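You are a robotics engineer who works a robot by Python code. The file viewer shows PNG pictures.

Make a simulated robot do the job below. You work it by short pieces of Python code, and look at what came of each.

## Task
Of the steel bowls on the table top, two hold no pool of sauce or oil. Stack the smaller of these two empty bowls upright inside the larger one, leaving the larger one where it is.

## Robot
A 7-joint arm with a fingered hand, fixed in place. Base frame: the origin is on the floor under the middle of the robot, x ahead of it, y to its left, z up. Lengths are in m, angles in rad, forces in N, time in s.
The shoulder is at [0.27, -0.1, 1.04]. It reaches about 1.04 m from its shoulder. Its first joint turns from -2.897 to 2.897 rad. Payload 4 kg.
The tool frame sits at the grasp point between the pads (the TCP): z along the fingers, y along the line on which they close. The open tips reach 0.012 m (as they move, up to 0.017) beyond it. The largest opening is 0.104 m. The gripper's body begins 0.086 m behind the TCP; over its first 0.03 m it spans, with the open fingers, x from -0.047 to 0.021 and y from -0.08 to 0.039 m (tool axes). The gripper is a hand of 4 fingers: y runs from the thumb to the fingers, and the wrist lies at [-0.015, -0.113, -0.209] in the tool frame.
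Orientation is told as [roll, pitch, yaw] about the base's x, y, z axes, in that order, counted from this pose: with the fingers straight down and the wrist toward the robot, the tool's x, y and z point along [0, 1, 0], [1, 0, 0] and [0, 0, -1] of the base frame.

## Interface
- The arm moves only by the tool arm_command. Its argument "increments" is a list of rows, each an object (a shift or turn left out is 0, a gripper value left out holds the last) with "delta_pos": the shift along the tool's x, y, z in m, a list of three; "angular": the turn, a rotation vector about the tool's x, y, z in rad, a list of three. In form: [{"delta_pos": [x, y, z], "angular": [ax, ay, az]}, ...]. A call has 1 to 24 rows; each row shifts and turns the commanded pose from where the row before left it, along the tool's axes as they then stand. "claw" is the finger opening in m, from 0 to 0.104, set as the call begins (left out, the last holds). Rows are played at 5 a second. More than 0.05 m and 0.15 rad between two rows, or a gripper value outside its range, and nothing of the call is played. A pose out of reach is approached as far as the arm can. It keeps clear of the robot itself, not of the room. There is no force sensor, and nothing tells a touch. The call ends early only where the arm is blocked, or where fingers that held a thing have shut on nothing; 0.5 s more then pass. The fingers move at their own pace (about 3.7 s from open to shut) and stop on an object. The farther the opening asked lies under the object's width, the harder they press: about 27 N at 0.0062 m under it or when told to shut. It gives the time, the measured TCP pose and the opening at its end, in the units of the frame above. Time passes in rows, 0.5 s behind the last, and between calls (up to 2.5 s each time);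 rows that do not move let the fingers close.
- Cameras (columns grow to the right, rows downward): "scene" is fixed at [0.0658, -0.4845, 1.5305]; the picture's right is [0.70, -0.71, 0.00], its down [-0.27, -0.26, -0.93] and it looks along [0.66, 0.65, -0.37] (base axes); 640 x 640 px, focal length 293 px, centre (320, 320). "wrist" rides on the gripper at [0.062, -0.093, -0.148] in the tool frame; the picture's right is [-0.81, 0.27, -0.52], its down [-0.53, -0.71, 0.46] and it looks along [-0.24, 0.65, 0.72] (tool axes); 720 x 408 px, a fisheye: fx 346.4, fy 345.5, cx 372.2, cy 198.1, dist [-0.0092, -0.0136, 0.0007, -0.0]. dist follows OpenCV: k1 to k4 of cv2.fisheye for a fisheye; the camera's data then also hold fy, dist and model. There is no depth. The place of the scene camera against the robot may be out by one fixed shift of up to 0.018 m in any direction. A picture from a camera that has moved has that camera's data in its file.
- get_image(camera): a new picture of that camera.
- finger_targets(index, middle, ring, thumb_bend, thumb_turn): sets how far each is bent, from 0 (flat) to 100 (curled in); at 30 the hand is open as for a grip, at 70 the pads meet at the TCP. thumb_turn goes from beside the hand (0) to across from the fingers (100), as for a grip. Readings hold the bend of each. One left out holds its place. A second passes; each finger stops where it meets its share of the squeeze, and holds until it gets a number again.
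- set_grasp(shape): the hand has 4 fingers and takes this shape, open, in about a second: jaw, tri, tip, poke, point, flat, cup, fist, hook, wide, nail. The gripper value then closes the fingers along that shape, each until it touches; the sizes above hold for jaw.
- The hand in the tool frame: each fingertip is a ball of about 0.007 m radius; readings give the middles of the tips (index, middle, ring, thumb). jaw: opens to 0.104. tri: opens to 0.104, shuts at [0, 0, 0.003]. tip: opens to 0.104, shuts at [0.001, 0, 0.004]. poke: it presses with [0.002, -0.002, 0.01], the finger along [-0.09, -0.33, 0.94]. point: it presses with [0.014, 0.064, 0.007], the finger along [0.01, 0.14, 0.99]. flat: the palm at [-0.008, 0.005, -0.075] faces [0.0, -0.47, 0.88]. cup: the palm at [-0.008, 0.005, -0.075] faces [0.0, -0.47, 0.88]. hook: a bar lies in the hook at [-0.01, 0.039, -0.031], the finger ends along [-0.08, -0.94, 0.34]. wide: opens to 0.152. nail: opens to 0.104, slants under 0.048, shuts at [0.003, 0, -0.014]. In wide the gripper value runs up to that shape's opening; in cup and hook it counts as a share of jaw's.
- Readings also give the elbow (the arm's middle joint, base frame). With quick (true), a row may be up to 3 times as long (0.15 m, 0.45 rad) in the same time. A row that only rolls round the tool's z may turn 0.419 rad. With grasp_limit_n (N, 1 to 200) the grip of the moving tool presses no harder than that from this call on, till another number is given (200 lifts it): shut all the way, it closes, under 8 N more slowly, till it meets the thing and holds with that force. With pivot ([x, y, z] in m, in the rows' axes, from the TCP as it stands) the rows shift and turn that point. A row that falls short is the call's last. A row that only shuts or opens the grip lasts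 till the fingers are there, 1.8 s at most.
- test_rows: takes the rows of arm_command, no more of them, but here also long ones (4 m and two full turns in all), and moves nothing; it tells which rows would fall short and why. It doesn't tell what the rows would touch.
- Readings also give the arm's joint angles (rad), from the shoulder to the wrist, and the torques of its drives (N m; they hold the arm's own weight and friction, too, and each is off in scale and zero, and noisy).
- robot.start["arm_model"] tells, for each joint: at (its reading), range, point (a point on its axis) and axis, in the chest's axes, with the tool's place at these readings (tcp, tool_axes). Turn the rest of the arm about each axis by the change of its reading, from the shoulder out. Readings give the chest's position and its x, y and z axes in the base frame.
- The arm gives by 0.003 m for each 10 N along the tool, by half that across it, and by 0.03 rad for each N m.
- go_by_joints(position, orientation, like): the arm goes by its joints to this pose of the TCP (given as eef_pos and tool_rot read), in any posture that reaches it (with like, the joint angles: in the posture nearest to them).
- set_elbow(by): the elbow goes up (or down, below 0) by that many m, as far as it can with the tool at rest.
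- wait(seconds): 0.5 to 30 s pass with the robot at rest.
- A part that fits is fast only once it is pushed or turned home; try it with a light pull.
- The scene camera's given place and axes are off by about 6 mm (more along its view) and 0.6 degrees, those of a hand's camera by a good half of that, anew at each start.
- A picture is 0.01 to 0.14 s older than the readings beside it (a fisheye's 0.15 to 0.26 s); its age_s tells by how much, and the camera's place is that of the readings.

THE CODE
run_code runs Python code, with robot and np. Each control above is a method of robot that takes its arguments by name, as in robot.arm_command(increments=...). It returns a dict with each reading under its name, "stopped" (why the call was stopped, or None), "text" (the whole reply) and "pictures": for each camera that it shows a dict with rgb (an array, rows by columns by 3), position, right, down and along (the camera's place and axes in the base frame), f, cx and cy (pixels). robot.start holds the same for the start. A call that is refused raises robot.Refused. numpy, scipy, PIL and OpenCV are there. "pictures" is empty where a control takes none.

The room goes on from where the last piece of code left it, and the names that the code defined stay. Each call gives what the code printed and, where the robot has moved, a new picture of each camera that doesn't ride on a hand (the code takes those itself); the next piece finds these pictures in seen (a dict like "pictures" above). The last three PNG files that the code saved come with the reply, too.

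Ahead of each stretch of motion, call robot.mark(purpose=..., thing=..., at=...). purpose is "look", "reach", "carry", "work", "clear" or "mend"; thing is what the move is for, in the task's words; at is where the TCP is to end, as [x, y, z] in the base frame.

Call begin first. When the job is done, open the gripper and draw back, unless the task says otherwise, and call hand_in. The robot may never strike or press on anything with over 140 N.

Request:
begin()

```text
The code runs in /workdir/runs/start0.
clock: 0.0
eef_pos: [0.538, -0.018, 1.2243]
tool_rot: [0.001, 0.002, -0.001]
grip_width: 0.1036
shape: jaw
bend: [30.0, 30.0, 30.0, 30.0, 97.0]
fingertips: [[0.0062, 0.0579, 0.0025], [-0.0105, 0.059, 0.0045], [-0.0278, 0.0588, 0.0004], [-0.0006, -0.0585, 0.0024]]
joint angles: [0.007, -0.63, 0.19, 2.222, 0.002, 0.904, 0.183]
joint torques: [1.37, 4.01, -0.66, -10.87, -0.17, -0.73, 0.07]
elbow: [0.0517, -0.0914, 1.4073]
chest position: [0.2704, -0.0008, 1.0393]
chest axes: [[1.0, -0.0002, -0.0012], [0.0002, 1.0, 0.0007], [0.0012, -0.0007, 1.0]]
at 0 s; pictures: scene
```

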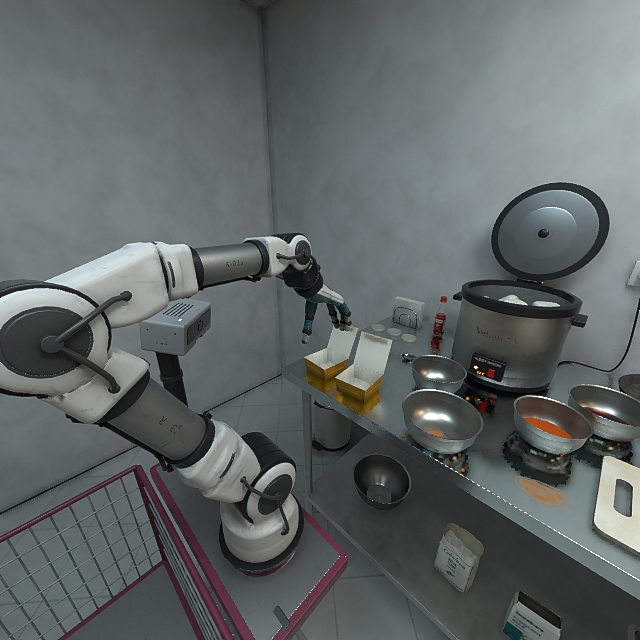

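```python
from PIL import Image
import cv2
print(robot.start.keys())
print(robot.start['arm_model'])
s=robot.get_image(camera='scene')
print(s.keys())
p=s['pictures']['scene']; print({k:v for k,v in p.items() if k!='rgb'})
S0=p
Image.fromarray(p['rgb'][320:520,380:640]).resize((1300,1000),Image.BICUBIC).save('a.png')
w=robot.get_image(camera='wrist')['pictures']['wrist']; W0=w
print({k:v for k,v in w.items() if k!='rgb'})
Image.fromarray(w['rgb']).resize((1440,816),Image.BICUBIC).save('b.png')
```

```text
dict_keys(['stopped', 'text', 'clock', 'eef_pos', 'tool_rot', 'grip_width', 'shape', 'bend', 'fingertips', 'joint angles', 'joint torques', 'elbow', 'chest position', 'chest axes', 'pictures', 'arm_model'])
{'at': [0.00733, -0.63094, 0.19059, 2.22163, 0.00175, 0.9046, 0.18378], 'range': [[-2.86234, 2.86234], [-1.46608, 2.05949], [-2.56563, 2.56563], [0.03491, 2.56563], [-2.86234, 2.86234], [-2.00713, 2.00713], [-3.00197, 3.00197]], 'point': [[-0.001, -0.0994, -0.1429], [-0.0012, -0.0993, 0.0011], [-0.0763, -0.0987, 0.1037], [-0.2199, -0.0899, 0.3664], [-0.1004, -0.068, 0.4029], [0.1525, -0.0313, 0.3959], [0.1947, -0.0314, 0.34]], 'axis': [[0.0012, -0.0007, -1.0], [0.0074, 1.0, -0.0007], [-0.5908, 0.0049, 0.8068], [-0.1456, 0.9829, -0.1126], [0.9893, 0.1435, -0.0273], [-0.1456, 0.9831, -0.1109], [0.6028, -0.0007, -0.7979]], 'slides': [False, False, False, False, False, False, False], 'tcp': [0.2662, -0.0165, 0.1868], 'tool_axes': [[0.0002, 1.0, -0.0007], [1.0, -0.0002, 0.0012], [0.0012, -0.0007, -1.0]]}
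dict_keys(['stopped', 'text', 'taken', 'pictures'])
{'position': array([ 0.0658, -0.4845,  1.5305]), 'right': array([ 0.7014, -0.7128,  0.    ]), 'down': array([-0.2668, -0.2625, -0.9273]), 'along': array([ 0.661 ,  0.6504, -0.3743]), 'f': 293.4, 'cx': 320.0, 'cy': 320.0, 'age_s': 0.096}
{'position': array([0.4456, 0.0441, 1.3739]), 'right': array([ 0.2751, -0.8108,  0.5166]), 'down': array([-0.7145, -0.5319, -0.4545]), 'along': array([ 0.6434, -0.2441, -0.7256]), 'f': 346.4, 'cx': 372.2, 'cy': 198.1, 'fy': 345.5, 'dist': array([-0.0092, -0.0136,  0.0007, -0.    ]), 'model': 'fisheye', 'age_s': 0.159}
at 0 s; pictures: a.png, b.png
```

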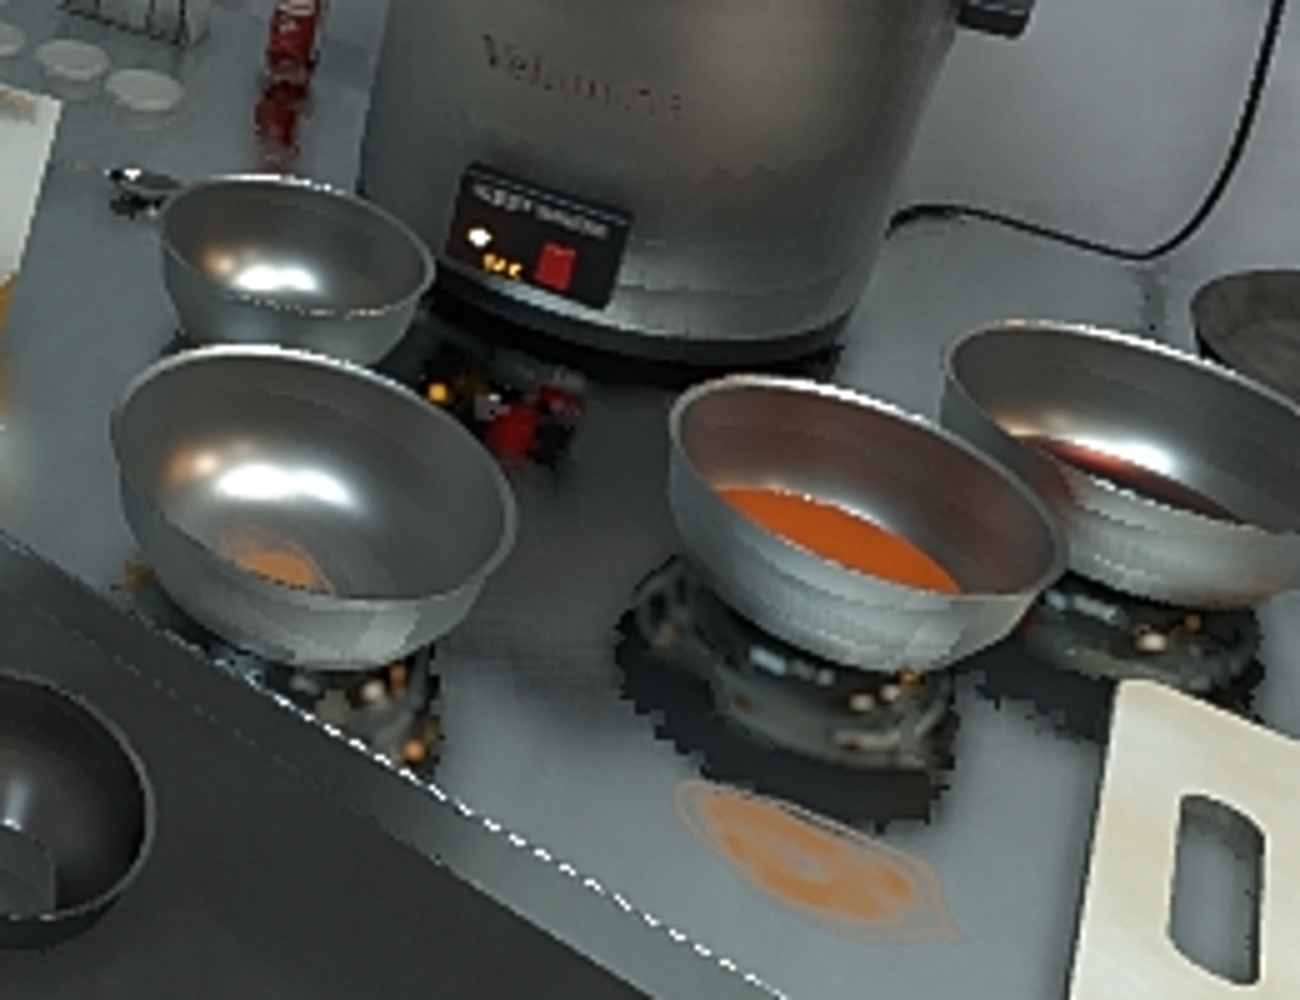

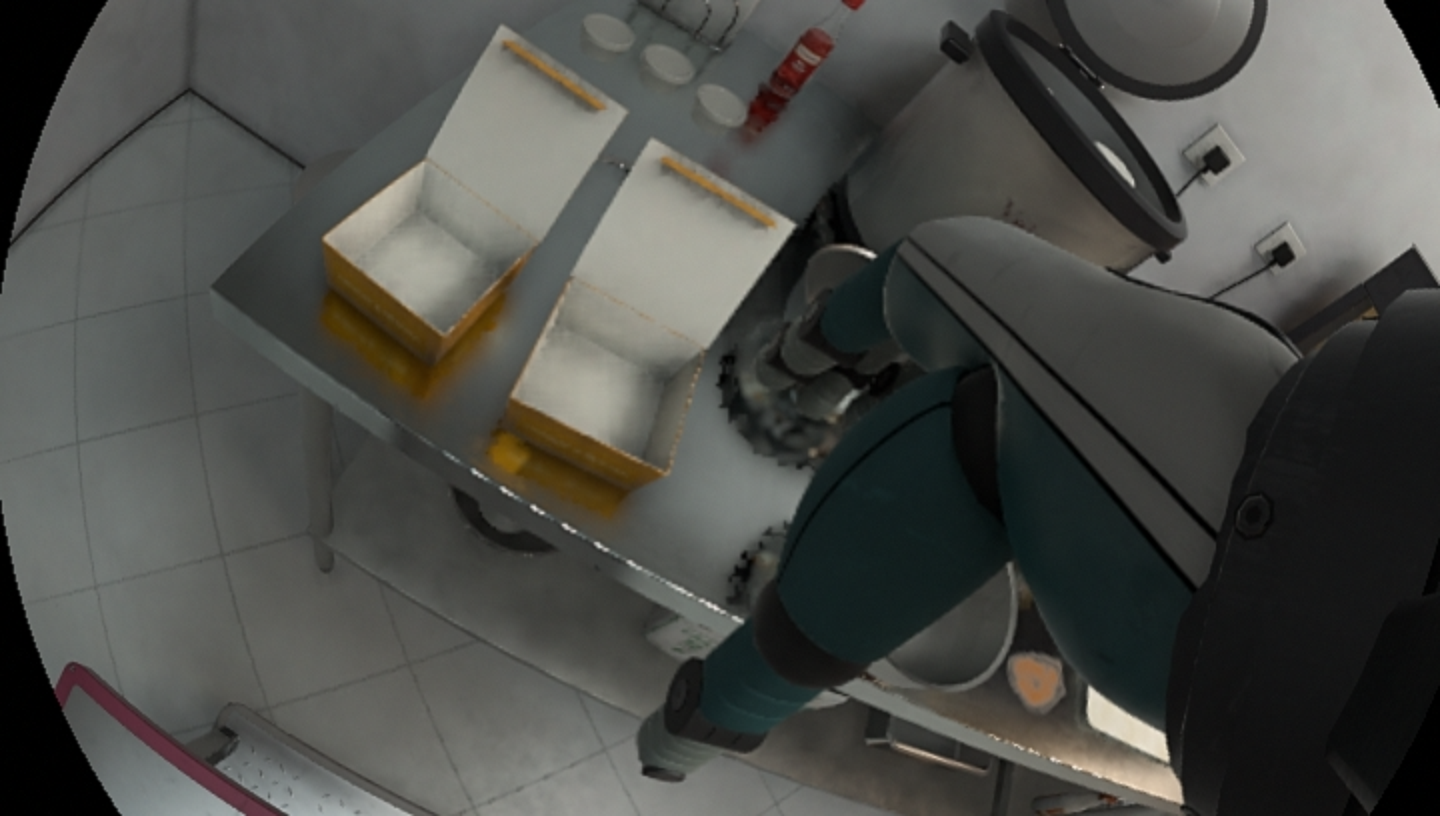

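```python
def ray(p,u,v):
    if p.get('model')=='fisheye':
        K=np.array([[p['f'],0,p['cx']],[0,p['fy'],p['cy']],[0,0,1]])
        xd=(u-p['cx'])/p['f']; yd=(v-p['cy'])/p['fy']; td=np.hypot(xd,yd)
        k=p['dist']; t=td
        for _ in range(30):
            t=t-(t*(1+k[0]*t**2+k[1]*t**4+k[2]*t**6+k[3]*t**8)-td)/(1+3*k[0]*t**2+5*k[1]*t**4+7*k[2]*t**6+9*k[3]*t**8)
        c=np.array([np.sin(t)*xd/max(td,1e-9),np.sin(t)*yd/max(td,1e-9),np.cos(t)])
    else:
        c=np.array([(u-p['cx'])/p['f'],(v-p['cy'])/p['f'],1.])
    d=c[0]*p['right']+c[1]*p['down']+c[2]*p['along']
    return d/np.linalg.norm(d)
def proj(p,X):
    X=np.atleast_2d(X)-p['position']
    x=X@p['right'];y=X@p['down'];z=X@p['along']
    if p.get('model')=='fisheye':
        r=np.hypot(x,y);t=np.arctan2(r,z);k=p['dist']
        td=t*(1+k[0]*t**2+k[1]*t**4+k[2]*t**6+k[3]*t**8)
        return np.c_[p['cx']+p['f']*td*x/r,p['cy']+p['fy']*td*y/r]
    return np.c_[p['cx']+p['f']*x/z,p['cy']+p['f']*y/z]
def onz(p,u,v,z):
    d=ray(p,u,v);return p['position']+d*(z-p['position'][2])/d[2]
def tri(*obs):
    A=np.zeros((3,3));b=np.zeros(3)
    for p,u,v in obs:
        d=ray(p,u,v);M=np.eye(3)-np.outer(d,d);A+=M;b+=M@p['position']
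    X=np.linalg.solve(A,b)
    return X,[np.linalg.norm(np.cross(X-p['position'],ray(p,u,v))) for p,u,v in obs]
def crop(p,x0,y0,x1,y1,s,name,pts=None,grid=0,gam=1):
    a=p['rgb'][y0:y1,x0:x1]
    if gam!=1: a=(255*(a/255.)**gam).astype(np.uint8)
    im=np.array(Image.fromarray(a).resize((int((x1-x0)*s),int((y1-y0)*s)),Image.BICUBIC))
    if grid:
        for x in range((x0//grid+1)*grid,x1,grid):
            X=int((x-x0+.5)*s);cv2.line(im,(X,0),(X,10),(0,255,0),1);cv2.putText(im,str(x),(X-12,22),0,.4,(0,255,0),1)
            for y in range((y0//grid+1)*grid,y1,grid):
                Y=int((y-y0+.5)*s);cv2.circle(im,(X,Y),1,(0,255,0),-1)
        for y in range((y0//grid+1)*grid,y1,grid):
            Y=int((y-y0+.5)*s);cv2.putText(im,str(y),(2,Y+4),0,.4,(0,255,0),1)
    if pts is not None:
        for u,v in pts:
            cv2.circle(im,(int((u-x0+.5)*s),int((v-y0+.5)*s)),2,(255,0,255),-1)
    Image.fromarray(im).save(name)
crop(S0,270,280,470,430,6,'a.png',grid=10)
crop(S0,395,345,495,460,10,'b.png',grid=10)
crop(S0,540,350,640,460,9,'c.png',grid=10,gam=.7)
```

```text
at 0 s; pictures: a.png, b.png, c.png
```

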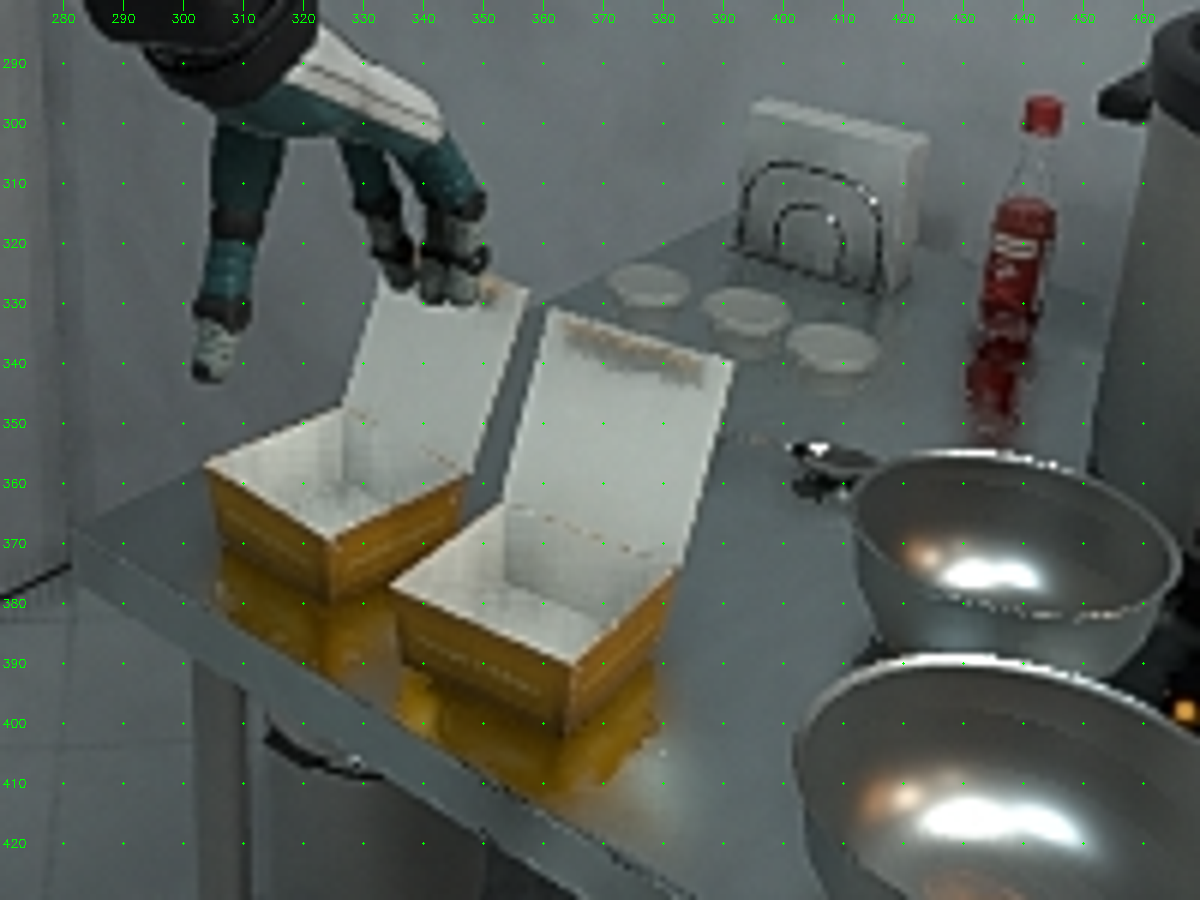

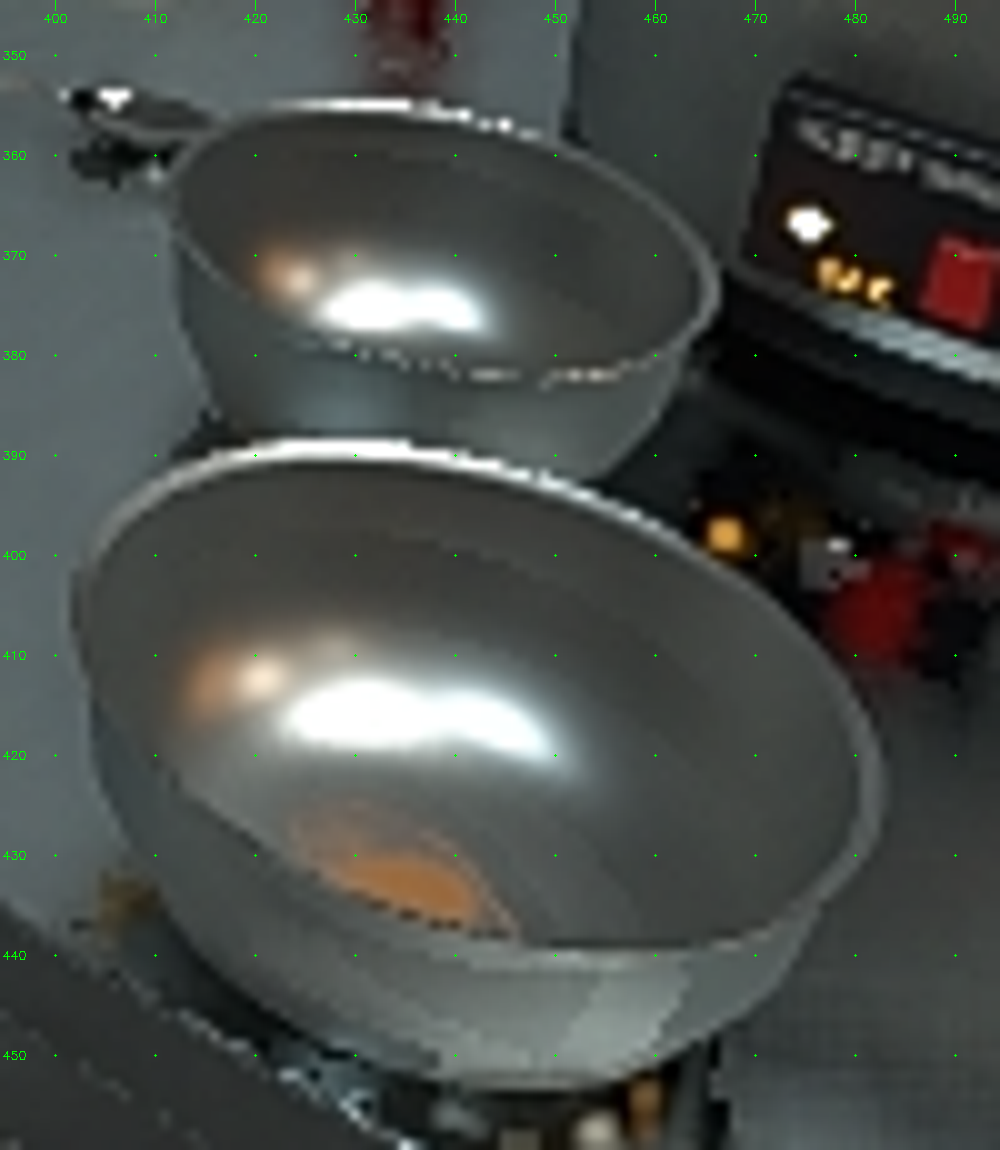

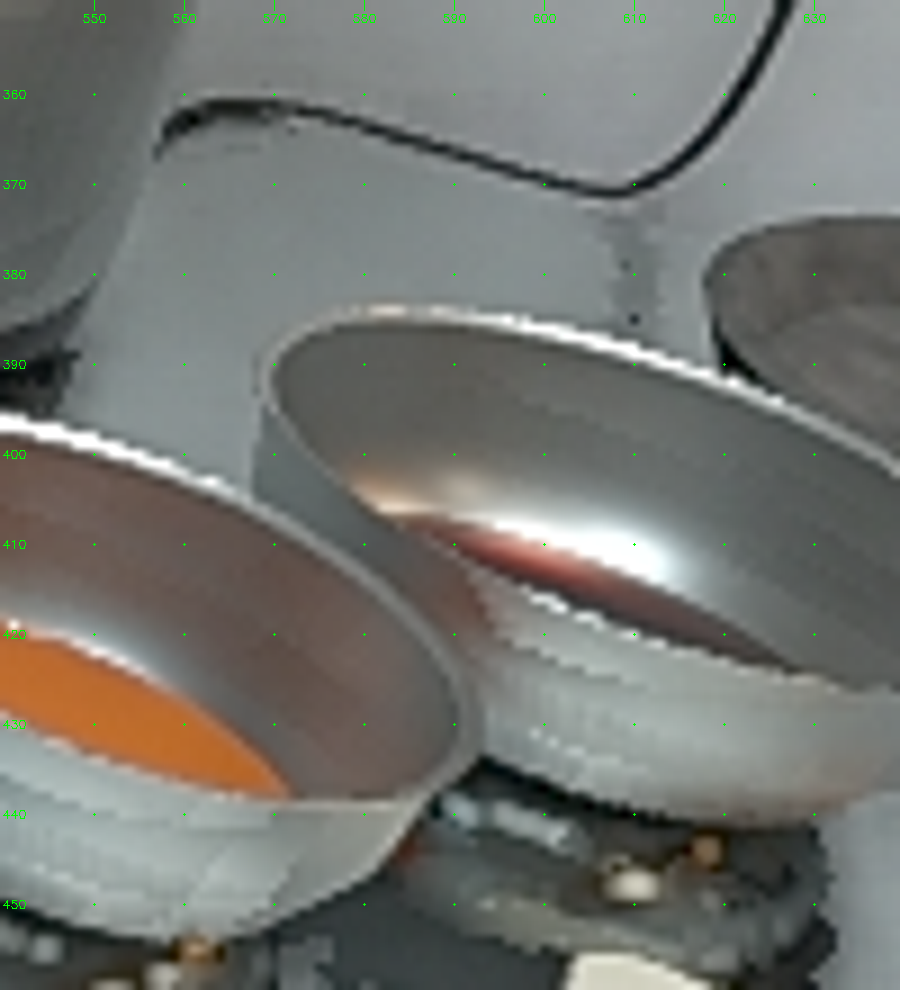

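```python
pairs={'tablecorner':((281.5,368.3),(106,144.5)),
'b1 FL':((303.5,357),(161,119)),'b1 FR':((324.7,369.3),(222.5,168)),'b1 BL':((326.3,347.3),(213,80)),'b1 lidR':((357.5,327.7),(313.5,56)),
'b2 FL':((334.3,377.3),(254.5,198.5)),'b2 FR':((365,390.3),(334,236.5)),'b2 BL':((353.4,363.5),(285,139)),'b2 lidL':((361,330.7),(325,69.5)),'b2 lidR':((391.7,339.7),(397.5,112)),
'b1 FRbot':((324.3,379.5),(216,182)),'b2 FRbot':((363.7,401.5),(314,245)),
'cup1':((377.7,327),(304,16)),'cup2':((394,331.3),(333.5,32)),'cup3':((408.3,337.5),(360,52.5)),
'stain':((542.5,492),(517.5,340.5))}
for k,(a,b) in pairs.items():
    X,e=tri((S0,*a),(W0,*b));print(k,X.round(3),np.round(e,4))
from scipy.spatial.transform import Rotation as Rot
R0=np.array([[0,1,0],[1,0,0],[0,0,-1.]]).T
def Rof(rpy): return Rot.from_euler('xyz',rpy).as_matrix()@R0
st=robot.start
tips=np.array(st['eef_pos'])+np.array(st['fingertips'])@Rof(st['tool_rot']).T
print(tips,proj(S0,tips),proj(W0,tips))
crop(S0,280,270,380,360,10,'a.png',pts=proj(S0,tips),grid=10)
crop(W0,300,80,600,408,3.5,'b.png',pts=proj(W0,tips),grid=20,gam=.6)
```

```text
tablecorner [0.638 0.287 0.952] [0.0048 0.0048]
b1 FL [0.697 0.228 0.998] [0.0052 0.0052]
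b1 FR [0.691 0.116 0.995] [0.0063 0.0063]
b1 BL [0.809 0.219 0.999] [0.0059 0.0059]
b1 lidR [0.855 0.105 1.102] [0.0053 0.0053]
b2 FL [0.678 0.059 0.995] [0.0055 0.0055]
b2 FR [ 0.693 -0.055  0.995] [0.0044 0.0044]
b2 BL [0.795 0.072 0.992] [0.0058 0.0058]
b2 lidL [0.842 0.08  1.102] [0.0052 0.0052]
b2 lidR [ 0.855 -0.038  1.102] [0.0043 0.0043]
b1 FRbot [0.693 0.12  0.952] [0.0062 0.0062]
b2 FRbot [ 0.697 -0.047  0.945] [0.0074 0.0074]
cup1 [1.177 0.225 0.967] [0.0067 0.0067]
cup2 [1.192 0.145 0.965] [0.0067 0.0067]
cup3 [1.177 0.063 0.967] [0.006 0.006]
stain [ 0.724 -0.512  0.942] [0.0042 0.0042]
[[ 0.59590107 -0.0118554   1.22169041]
 [ 0.59698034 -0.02855448  1.21967151]
 [ 0.5967712  -0.04585837  1.2237546 ]
 [ 0.47949475 -0.01853909  1.22201641]] [[333.24441468 327.91321559]
 [338.26910569 330.30227073]
 [343.34430156 330.79663082]
 [302.20404568 342.62825885]] [[384.87156348 184.89361374]
 [403.9627884  198.98085173]
 [427.79216344 210.21876114]
 [332.81048679 365.37011239]]
at 0 s; pictures: a.png, b.png
```

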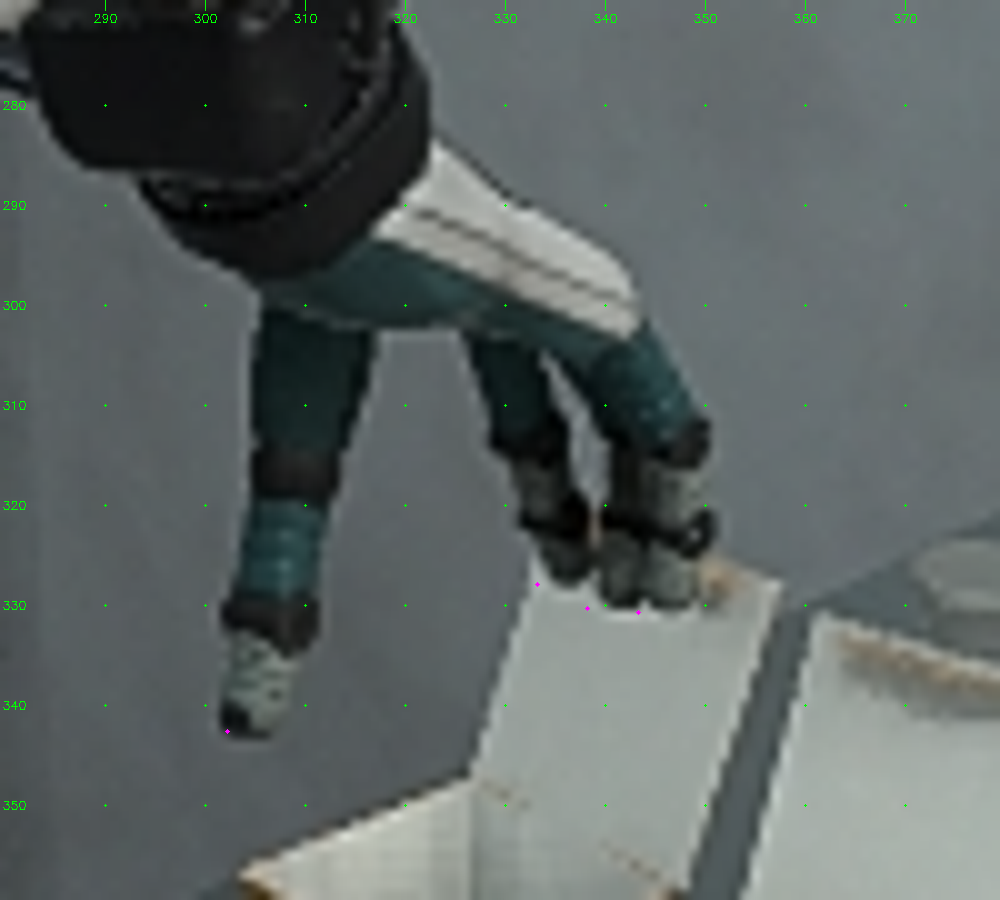

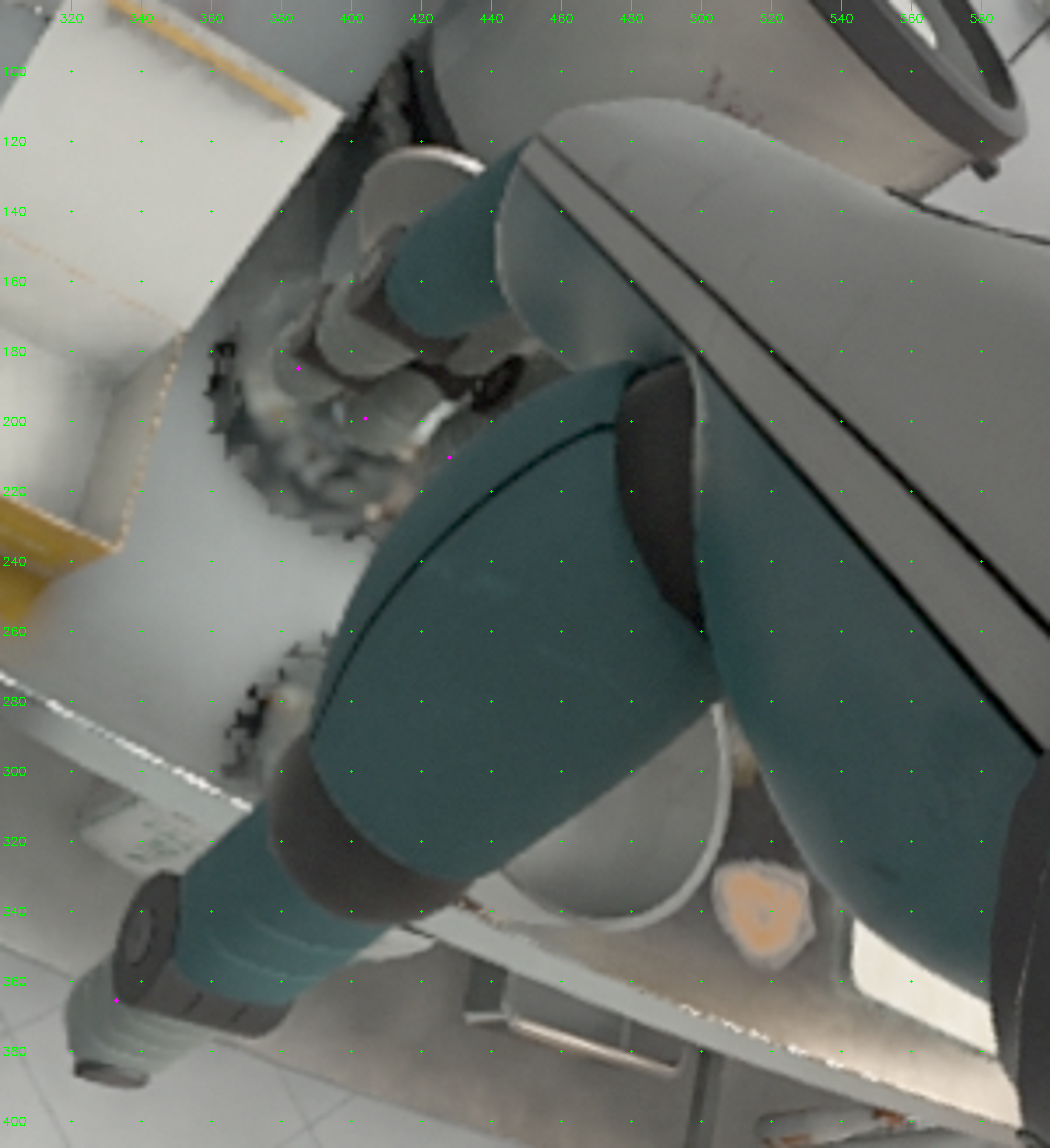

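```python
from scipy.optimize import least_squares
def adj(p,x):
    q=dict(p);R=Rot.from_rotvec(x[3:6]).as_matrix();q['position']=p['position']+x[:3]
    for k in('right','down','along'):q[k]=R@p[k]
    return q
tipS=np.array([(336.3,325.6),(341.5,328),(346.3,328),(304.7,340.3)])
def res(x):
    S=adj(S0,x[:6]);W=adj(W0,x[6:]);r=[]
    r+=list(((proj(S,tips)-tipS)/.7).ravel())
    for k,(a,b) in pairs.items():
        X,e=tri((S,*a),(W,*b));r+=list((proj(S,X)[0]-a)/.7)+list((proj(W,X)[0]-b)/.8)
    r+=list(x[:3]/.011)+list(x[3:6]/.007)+list(x[6:9]/.003)+list(x[9:]/.004)
    return np.array(r)
o=least_squares(res,np.zeros(12),loss='soft_l1');print(o.x.round(4),o.cost)
Sx=o.x[:6];S=adj(S0,Sx);W=adj(W0,o.x[6:])
for k,(a,b) in pairs.items():
    X,e=tri((S,*a),(W,*b));print(k,X.round(3),np.round(e,4))
def c2(pts,x0,y0,s): return np.array(pts)/s+[x0-.5,y0-.5]
smS=c2([(172,205),(190,160),(240,120),(300,106),(370,103),(450,114),(530,135),(600,163),(660,205),(700,250),(712,290),(695,332),(650,360),(590,375),(500,375),(420,362),(350,346),(280,322),(220,283),(185,245)],395,345,10)
lgS=c2([(78,600),(95,540),(140,492),(210,459),(290,447),(380,448),(470,461),(550,482),(640,517),(720,562),(790,620),(845,690),(872,770),(862,840),(820,898),(750,940),(660,957),(560,957),(470,945),(380,918),(290,873),(200,815),(130,740),(90,670)],395,345,10)
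smW=c2([(361,215),(368,180),(392,156),(425,149),(460,156),(482,168)],300,80,3.5)
lgW=c2([(718,705),(724,760),(722,820),(705,870),(670,907),(620,922),(570,917),(525,897),(497,872)],300,80,3.5)
def fitc(obs,x0,z=None):
    def r(x):
        out=[]
        for p,pts in obs:
            th=np.linspace(0,2*np.pi,1500);C=proj(p,np.c_[x[0]+x[3]*np.cos(th),x[1]+x[3]*np.sin(th),th*0+x[2]])
            for u,v in pts:
                i=np.argmin(((C-[u,v])**2).sum(1));t=C[(i+1)%1499]-C[i-1 if i else 1498];t/=np.linalg.norm(t)
                out.append(t[0]*(v-C[i,1])-t[1]*(u-C[i,0]))
        if z is not None: out.append((x[2]-z)*1e4)
        return np.array(out)
    o=least_squares(r,x0,diff_step=1e-4,loss='soft_l1');return o.x,np.sqrt(np.mean(o.fun**2))
sm,e=fitc([(S,smS),(W,smW)],[.9,-.12,1.02,.08]);print(sm,e)
lg,e=fitc([(S,lgS),(W,lgW)],[.7,-.25,1.03,.1]);print(lg,e)
print(fitc([(S,smS)],sm,sm[2]),fitc([(S,lgS)],lg,lg[2]))
for uv in [(452,357),(467,378),(490,391),(520,396),(547,390),(410,357),(385,428),(540,520)]: print(uv,onz(S,*uv,.945).round(3))
```

```text
[-0.0028  0.0033 -0.0033 -0.0013  0.0047  0.0035  0.0004 -0.0006 -0.001
  0.0004 -0.0006 -0.0004] 3.9148736590083884
tablecorner [0.64  0.297 0.939] [0.0004 0.0004]
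b1 FL [0.697 0.234 0.99 ] [0.0005 0.0005]
b1 FR [0.689 0.119 0.99 ] [0.0007 0.0007]
b1 BL [0.805 0.221 0.995] [0.0002 0.0002]
b1 lidR [0.844 0.104 1.102] [0.0001 0.0001]
b2 FL [0.675 0.061 0.991] [0. 0.]
b2 FR [ 0.688 -0.053  0.992] [0.001 0.001]
b2 BL [0.79  0.073 0.99 ] [0. 0.]
b2 lidL [0.832 0.079 1.102] [0.0002 0.0002]
b2 lidR [ 0.846 -0.036  1.102] [0.0008 0.0008]
b1 FRbot [0.691 0.122 0.946] [0.0006 0.0006]
b2 FRbot [ 0.693 -0.045  0.942] [0.0019 0.0019]
cup1 [1.157 0.221 0.971] [0.0003 0.0003]
cup2 [1.174 0.143 0.968] [0.0004 0.0004]
cup3 [1.16  0.063 0.969] [0.0001 0.0001]
stain [ 0.72  -0.508  0.94 ] [0.0003 0.0003]
[ 0.9267857  -0.16954755  1.01835356  0.08397988] 0.6188079787092589
[ 0.71931784 -0.2701733   1.01930978  0.09689074] 0.7019922053310171
(array([ 0.92423206, -0.1696084 ,  1.01835356,  0.0834622 ]), np.float64(0.28095845117919294)) (array([ 0.71750258, -0.26971983,  1.01930979,  0.09707583]), np.float64(0.4257480821341454))
(452, 357) [ 1.166 -0.13   0.945]
(467, 378) [ 1.053 -0.229  0.945]
(490, 391) [ 1.027 -0.311  0.945]
(520, 396) [ 1.065 -0.388  0.945]
(547, 390) [ 1.165 -0.443  0.945]
(410, 357) [ 1.048 -0.01   0.945]
(385, 428) [ 0.64  -0.16   0.945]
(540, 520) [ 0.639 -0.516  0.945]
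at 0 s; pictures: none, as the robot has not moved
```

```python
from scipy.interpolate import CubicSpline
last=robot.start
def pose(r=None):
    r=r or last
    return np.array(r['eef_pos']),Rof(r['tool_rot'])
def plan(way,R1=None,n=10,ease=True):
    p0,Ra=pose();R1=Ra if R1 is None else R1
    P=np.array([p0]+[np.array(w,float) for w in way])
    d=np.r_[0,np.cumsum(np.linalg.norm(np.diff(P,axis=0),axis=1)+1e-9)];d/=d[-1]
    from scipy.interpolate import PchipInterpolator
    f=PchipInterpolator(d,P)
    rv=Rot.from_matrix(R1@Ra.T).as_rotvec()
    rows=[];pp,Rp=p0,Ra
    for i in range(1,n+1):
        t=i/n;s=(0.3*t+0.7*(3*t*t-2*t**3)) if ease else t
        pn=f(s);Rn=Rot.from_rotvec(rv*s).as_matrix()@Ra
        rows.append({'delta_pos':(Rp.T@(pn-pp)).tolist(),'angular':Rot.from_matrix(Rp.T@Rn).as_rotvec().tolist()})
        pp,Rp=pn,Rn
    return rows
def show(r):
    for k in('stopped','clock','eef_pos','tool_rot','grip_width','bend','fingertips','joint angles','joint torques'):print(k,r.get(k))
def go(way,R1=None,n=10,ease=True,**kw):
    global last
    last=robot.arm_command(increments=plan(way,R1,n,ease),**kw);show(last);return last
def pics():
    return adj(robot.get_image(camera='scene')['pictures']['scene'],Sx),robot.get_image(camera='wrist')['pictures']['wrist']
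robot.mark(purpose='reach',thing='smaller empty steel bowl',at=[0.845,-0.165,1.0])
r1=go([[0.67,-0.145,1.19]],Rof([0,-0.06,0]),n=7)
S1,W1=pics()
th=np.linspace(0,2*np.pi,60)
def circ(x): return np.c_[x[0]+x[3]*np.cos(th),x[1]+x[3]*np.sin(th),th*0+x[2]]
crop(W1,0,0,720,408,2,'a.png',gam=.8)
crop(W1,240,80,520,408,4,'b.png',pts=np.r_[proj(W1,circ(sm)),proj(W1,circ(lg))],grid=20,gam=.8)
```

```text
stopped None
clock 2.4
eef_pos [0.6705, -0.1454, 1.1927]
tool_rot [0.001, -0.062, 0.004]
grip_width 0.1036
bend [30.0, 30.0, 30.0, 30.0, 97.0]
fingertips [[0.0062, 0.0579, 0.0025], [-0.0105, 0.059, 0.0045], [-0.0278, 0.0588, 0.0004], [-0.0006, -0.0585, 0.0024]]
joint angles [-0.075, -0.33, -0.211, 2.155, 0.056, 0.606, -0.188]
joint torques [1.6, -3.77, 1.25, -10.9, -0.06, -0.66, 0.14]
at 2 s; pictures: scene, a.png, b.png
```

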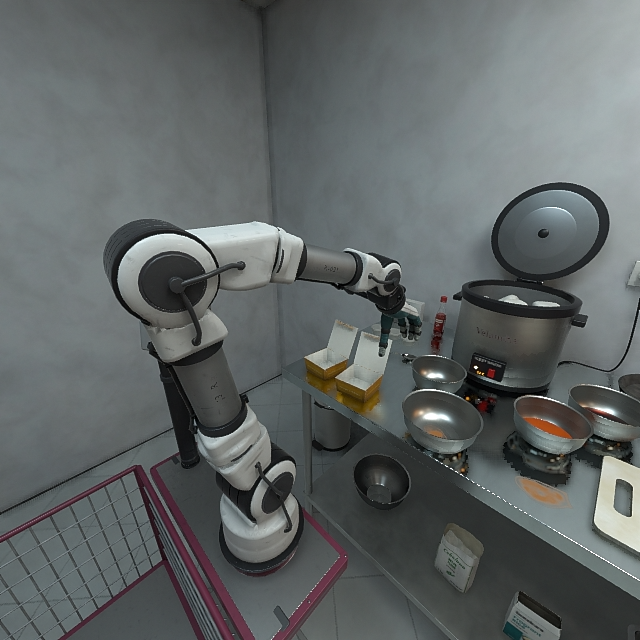

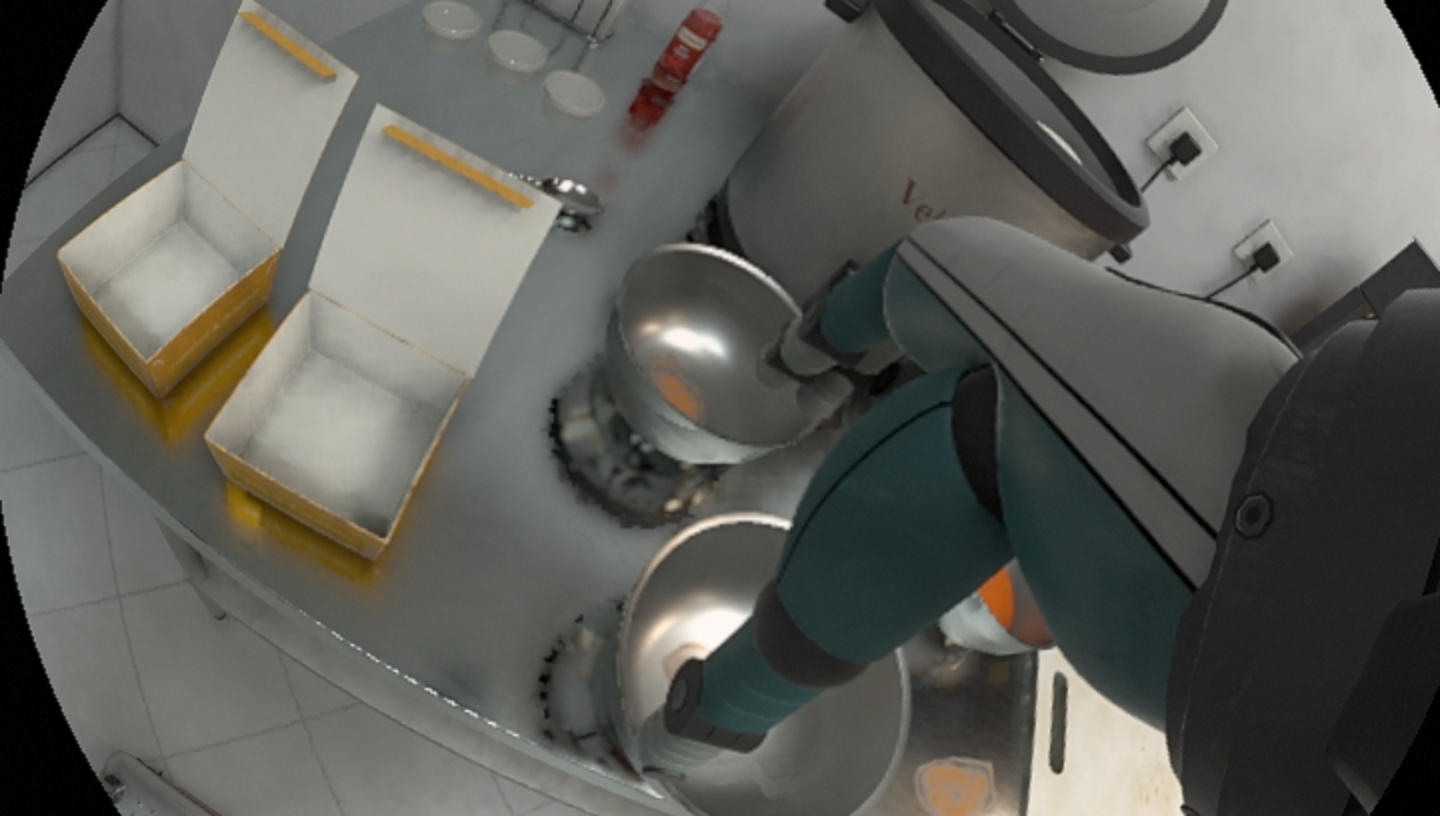

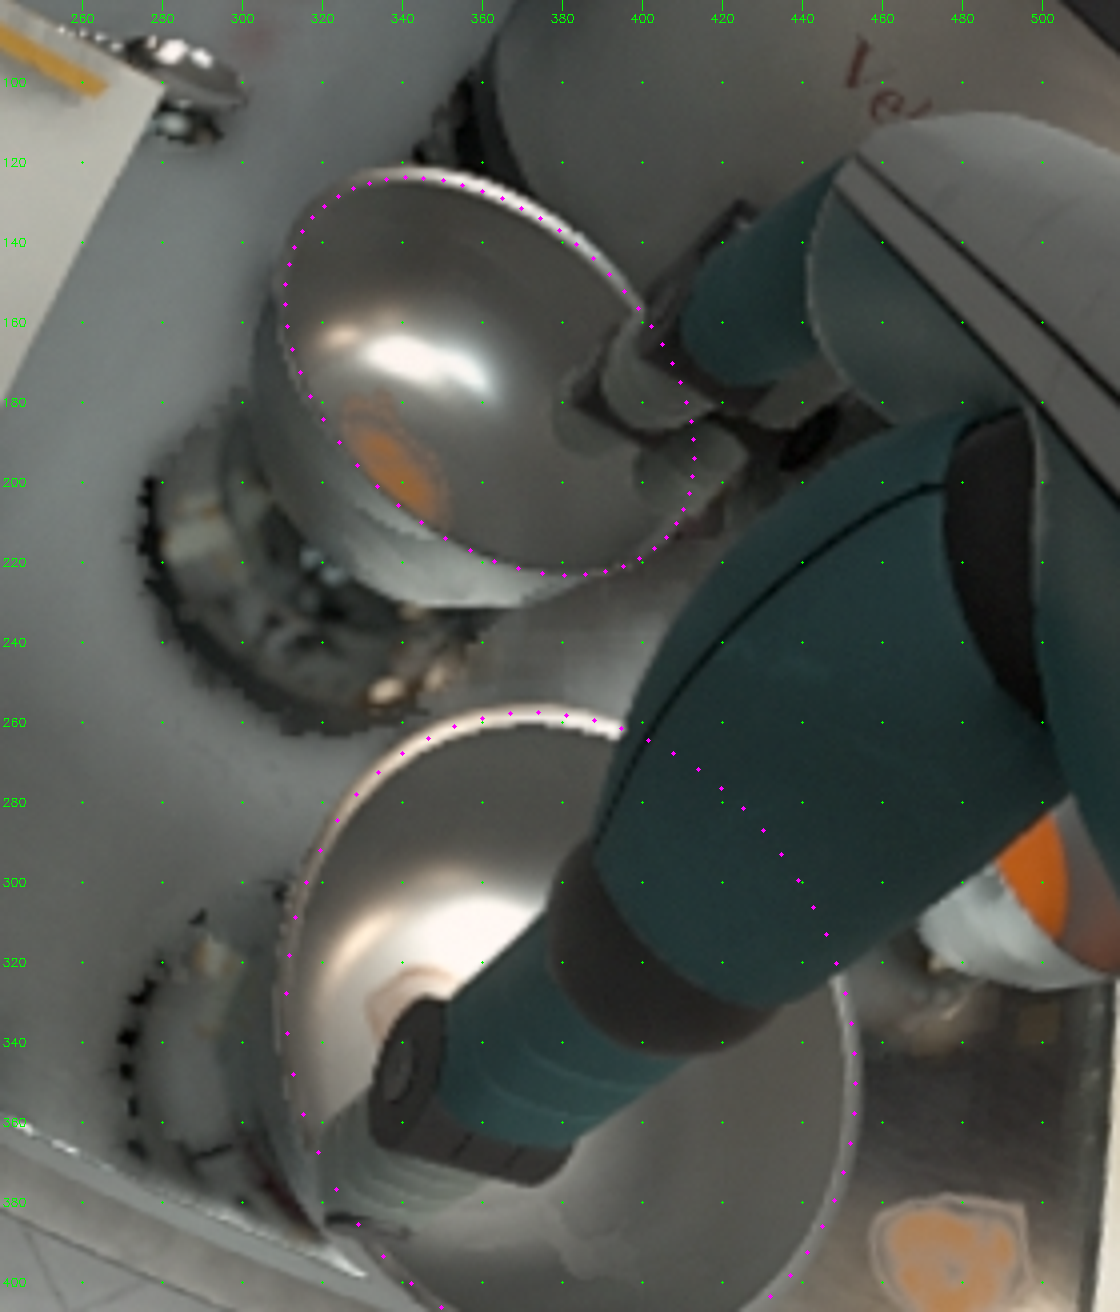

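```python
smW1=c2([(284,290),(292,245),(320,205),(360,181),(410,173),(460,182),(510,202),(560,231),(605,270),(638,310),(296,365),(325,420),(375,484),(430,529),(500,564),(560,575),(610,571),(650,550)],240,80,4)
lgW1=c2([(618,731),(570,716),(520,714),(460,725),(400,753),(350,799),(313,860),(290,930),(282,1000),(287,1070),(305,1140),(841,990),(853,1050),(855,1110),(845,1180),(820,1245),(785,1295),(400,1278)],240,80,4)
sm,e=fitc([(S,smS),(W,smW),(W1,smW1)],sm);print(sm,e)
lg,e=fitc([(S,lgS),(W,lgW),(W1,lgW1)],lg);print(lg,e)
silS_W=c2([(268,290),(254,340),(253,390),(266,450),(295,510),(335,560),(380,592),(430,606),(490,607),(540,599)],240,80,4)
silS_S=c2([(176,290),(188,350),(215,405),(680,380),(655,430),(615,468)],395,345,10)
silL_S=c2([(88,730),(105,810),(150,890),(210,960),(290,1020),(380,1062),(460,1085),(540,1090),(620,1080),(700,1040),(770,990),(810,935)],395,345,10)
for z in np.arange(1.018,.935,-.006):
    f=lambda p,pts,c:np.array([np.linalg.norm(onz(p,u,v,z)[:2]-c[:2]) for u,v in pts])
    print(round(z,3),f(W1,silS_W,sm).min().round(4),f(S,silS_S,sm).min().round(4),f(S,silL_S,lg).min().round(4))
for k,uv in {'b2 lidR':(281,102),'b2 lidL':(188.5,51.5),'b2 FR':(193,271),'b2 FRbot':(187,281),'b1 FRbot':(80.5,200),'stain':(477.5,396)}.items():
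    print(k,tri((S,*pairs[k][0]),(W,*pairs[k][1]),(W1,*uv)))
crop(S1,360,270,440,370,10,'a.png',pts=proj(S1,np.array(r1['eef_pos'])+np.array(r1['fingertips'])@Rof(r1['tool_rot']).T),grid=10,gam=.7)
```

```text
[ 0.92719852 -0.16902582  1.01818972  0.08431879] 0.5416260674336163
[ 0.71822314 -0.26973516  1.01974564  0.09723636] 0.7432592400056367
1.018 0.0897 0.0964 0.1016
1.012 0.0874 0.0909 0.0983
1.006 0.0854 0.0864 0.0954
1.0 0.0839 0.0828 0.0931
0.994 0.0815 0.0804 0.0913
0.988 0.0791 0.0792 0.0901
0.982 0.0771 0.0778 0.0889
0.976 0.0755 0.0773 0.0868
0.97 0.0728 0.0752 0.0834
0.964 0.0703 0.0716 0.0801
0.958 0.0666 0.0685 0.0773
0.952 0.062 0.0658 0.0722
0.946 0.0575 0.0625 0.0658
0.94 0.053 0.0604 0.0594
b2 lidR (array([ 0.84625727, -0.03543965,  1.10221358]), [np.float64(0.0010738627527558263), np.float64(0.0012721997225746257), np.float64(0.0016457382140619686)])
b2 lidL (array([0.83131794, 0.08029045, 1.10319502]), [np.float64(0.0017004563540450332), np.float64(0.0010332768172171569), np.float64(0.002645198109132819)])
b2 FR (array([ 0.6870622 , -0.05227954,  0.99290123]), [np.float64(0.0014193170768298095), np.float64(0.0019814572952427654), np.float64(0.00263334641580611)])
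b2 FRbot (array([ 0.69059122, -0.04569547,  0.94331672]), [np.float64(0.0029737534891021967), np.float64(0.0015424534200388456), np.float64(0.002135863103207462)])
b1 FRbot (array([0.68849159, 0.12144112, 0.94852395]), [np.float64(0.0014323536668928334), np.float64(0.0009192699149455973), np.float64(0.0013813209982668818)])
stain (array([ 0.71986605, -0.50740688,  0.93994699]), [np.float64(0.00024827252187963294), np.float64(0.0006946066137047429), np.float64(0.0008874493036295258)])
at 2 s; pictures: a.png
```

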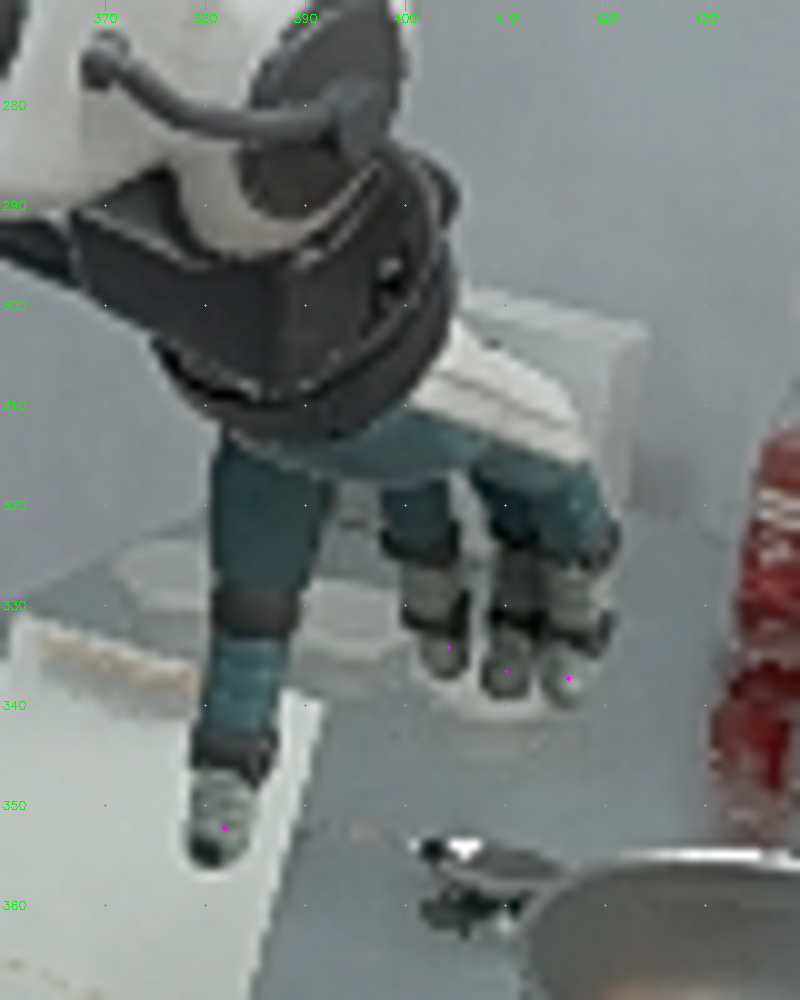

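```python
Rg=Rof([0,-0.24,0])
G=np.array([sm[0]-0.0817,sm[1]+0.006,1.005])
pre=G-0.05*Rg[:,2]
rows=plan([[0.785,-0.160,1.135],pre],Rg,11)
t=robot.test_rows(increments=rows+[{'delta_pos':[0,0,0.05]}]);print(t['text'])
```

```text
every row is in reach
fingertips at the last pose, as now bent (base frame): [[0.902, -0.157, 1.015], [0.903, -0.174, 1.014], [0.902, -0.191, 1.018], [0.788, -0.163, 0.988]]
at 2 s; pictures: scene
```

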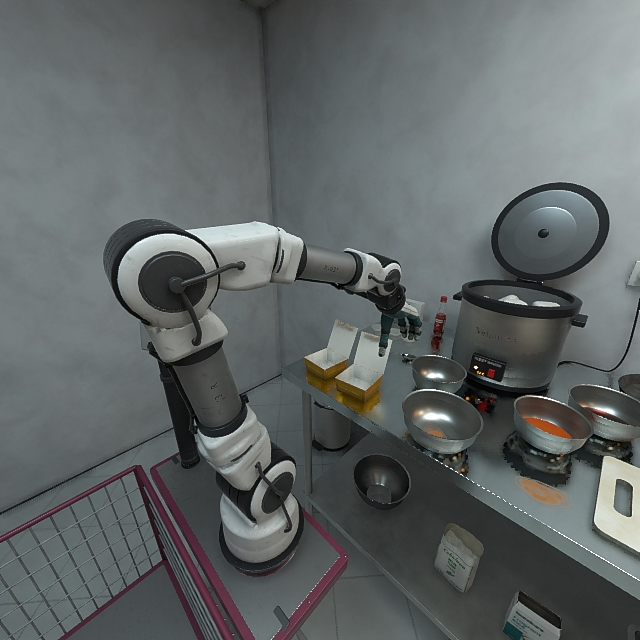

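```python
robot.mark(purpose='reach',thing='smaller empty steel bowl',at=G.round(4).tolist())
r2=go([[0.785,-0.160,1.135],pre],Rg,11,claw=0.04)
S2,W2=pics()
def tipsof(r): return np.array(r['eef_pos'])+np.array(r['fingertips'])@Rof(r['tool_rot']).T
print(pre,tipsof(r2))
crop(W2,0,0,720,408,2,'a.png',pts=np.r_[proj(W2,circ(sm)),proj(W2,tipsof(r2))],gam=.8)
crop(S2,370,300,490,420,8,'b.png',pts=proj(S2,tipsof(r2)),grid=10,gam=.7)
```

```text
stopped None
clock 5.2
eef_pos [0.8318, -0.1629, 1.0517]
tool_rot [0.0, -0.238, -0.003]
grip_width 0.0403
bend [55.0, 55.0, 55.0, 54.0, 100.0]
fingertips [[0.0049, 0.0269, 0.0037], [-0.0112, 0.0271, 0.0044], [-0.0267, 0.0288, -0.0002], [-0.0002, -0.0282, 0.0031]]
joint angles [-0.063, 0.154, -0.272, 2.157, 1.805, 0.185, -1.909]
joint torques [0.62, -16.07, 0.01, -9.7, 0.11, 0.52, 0.08]
[ 0.83361339 -0.16302582  1.0535669 ] [[ 0.85882862 -0.15808106  1.05444623]
 [ 0.85913971 -0.17418207  1.05381311]
 [ 0.85966079 -0.1896837   1.05868424]
 [ 0.80512529 -0.16301998  1.04203897]]
at 5 s; pictures: scene, a.png, b.png
```

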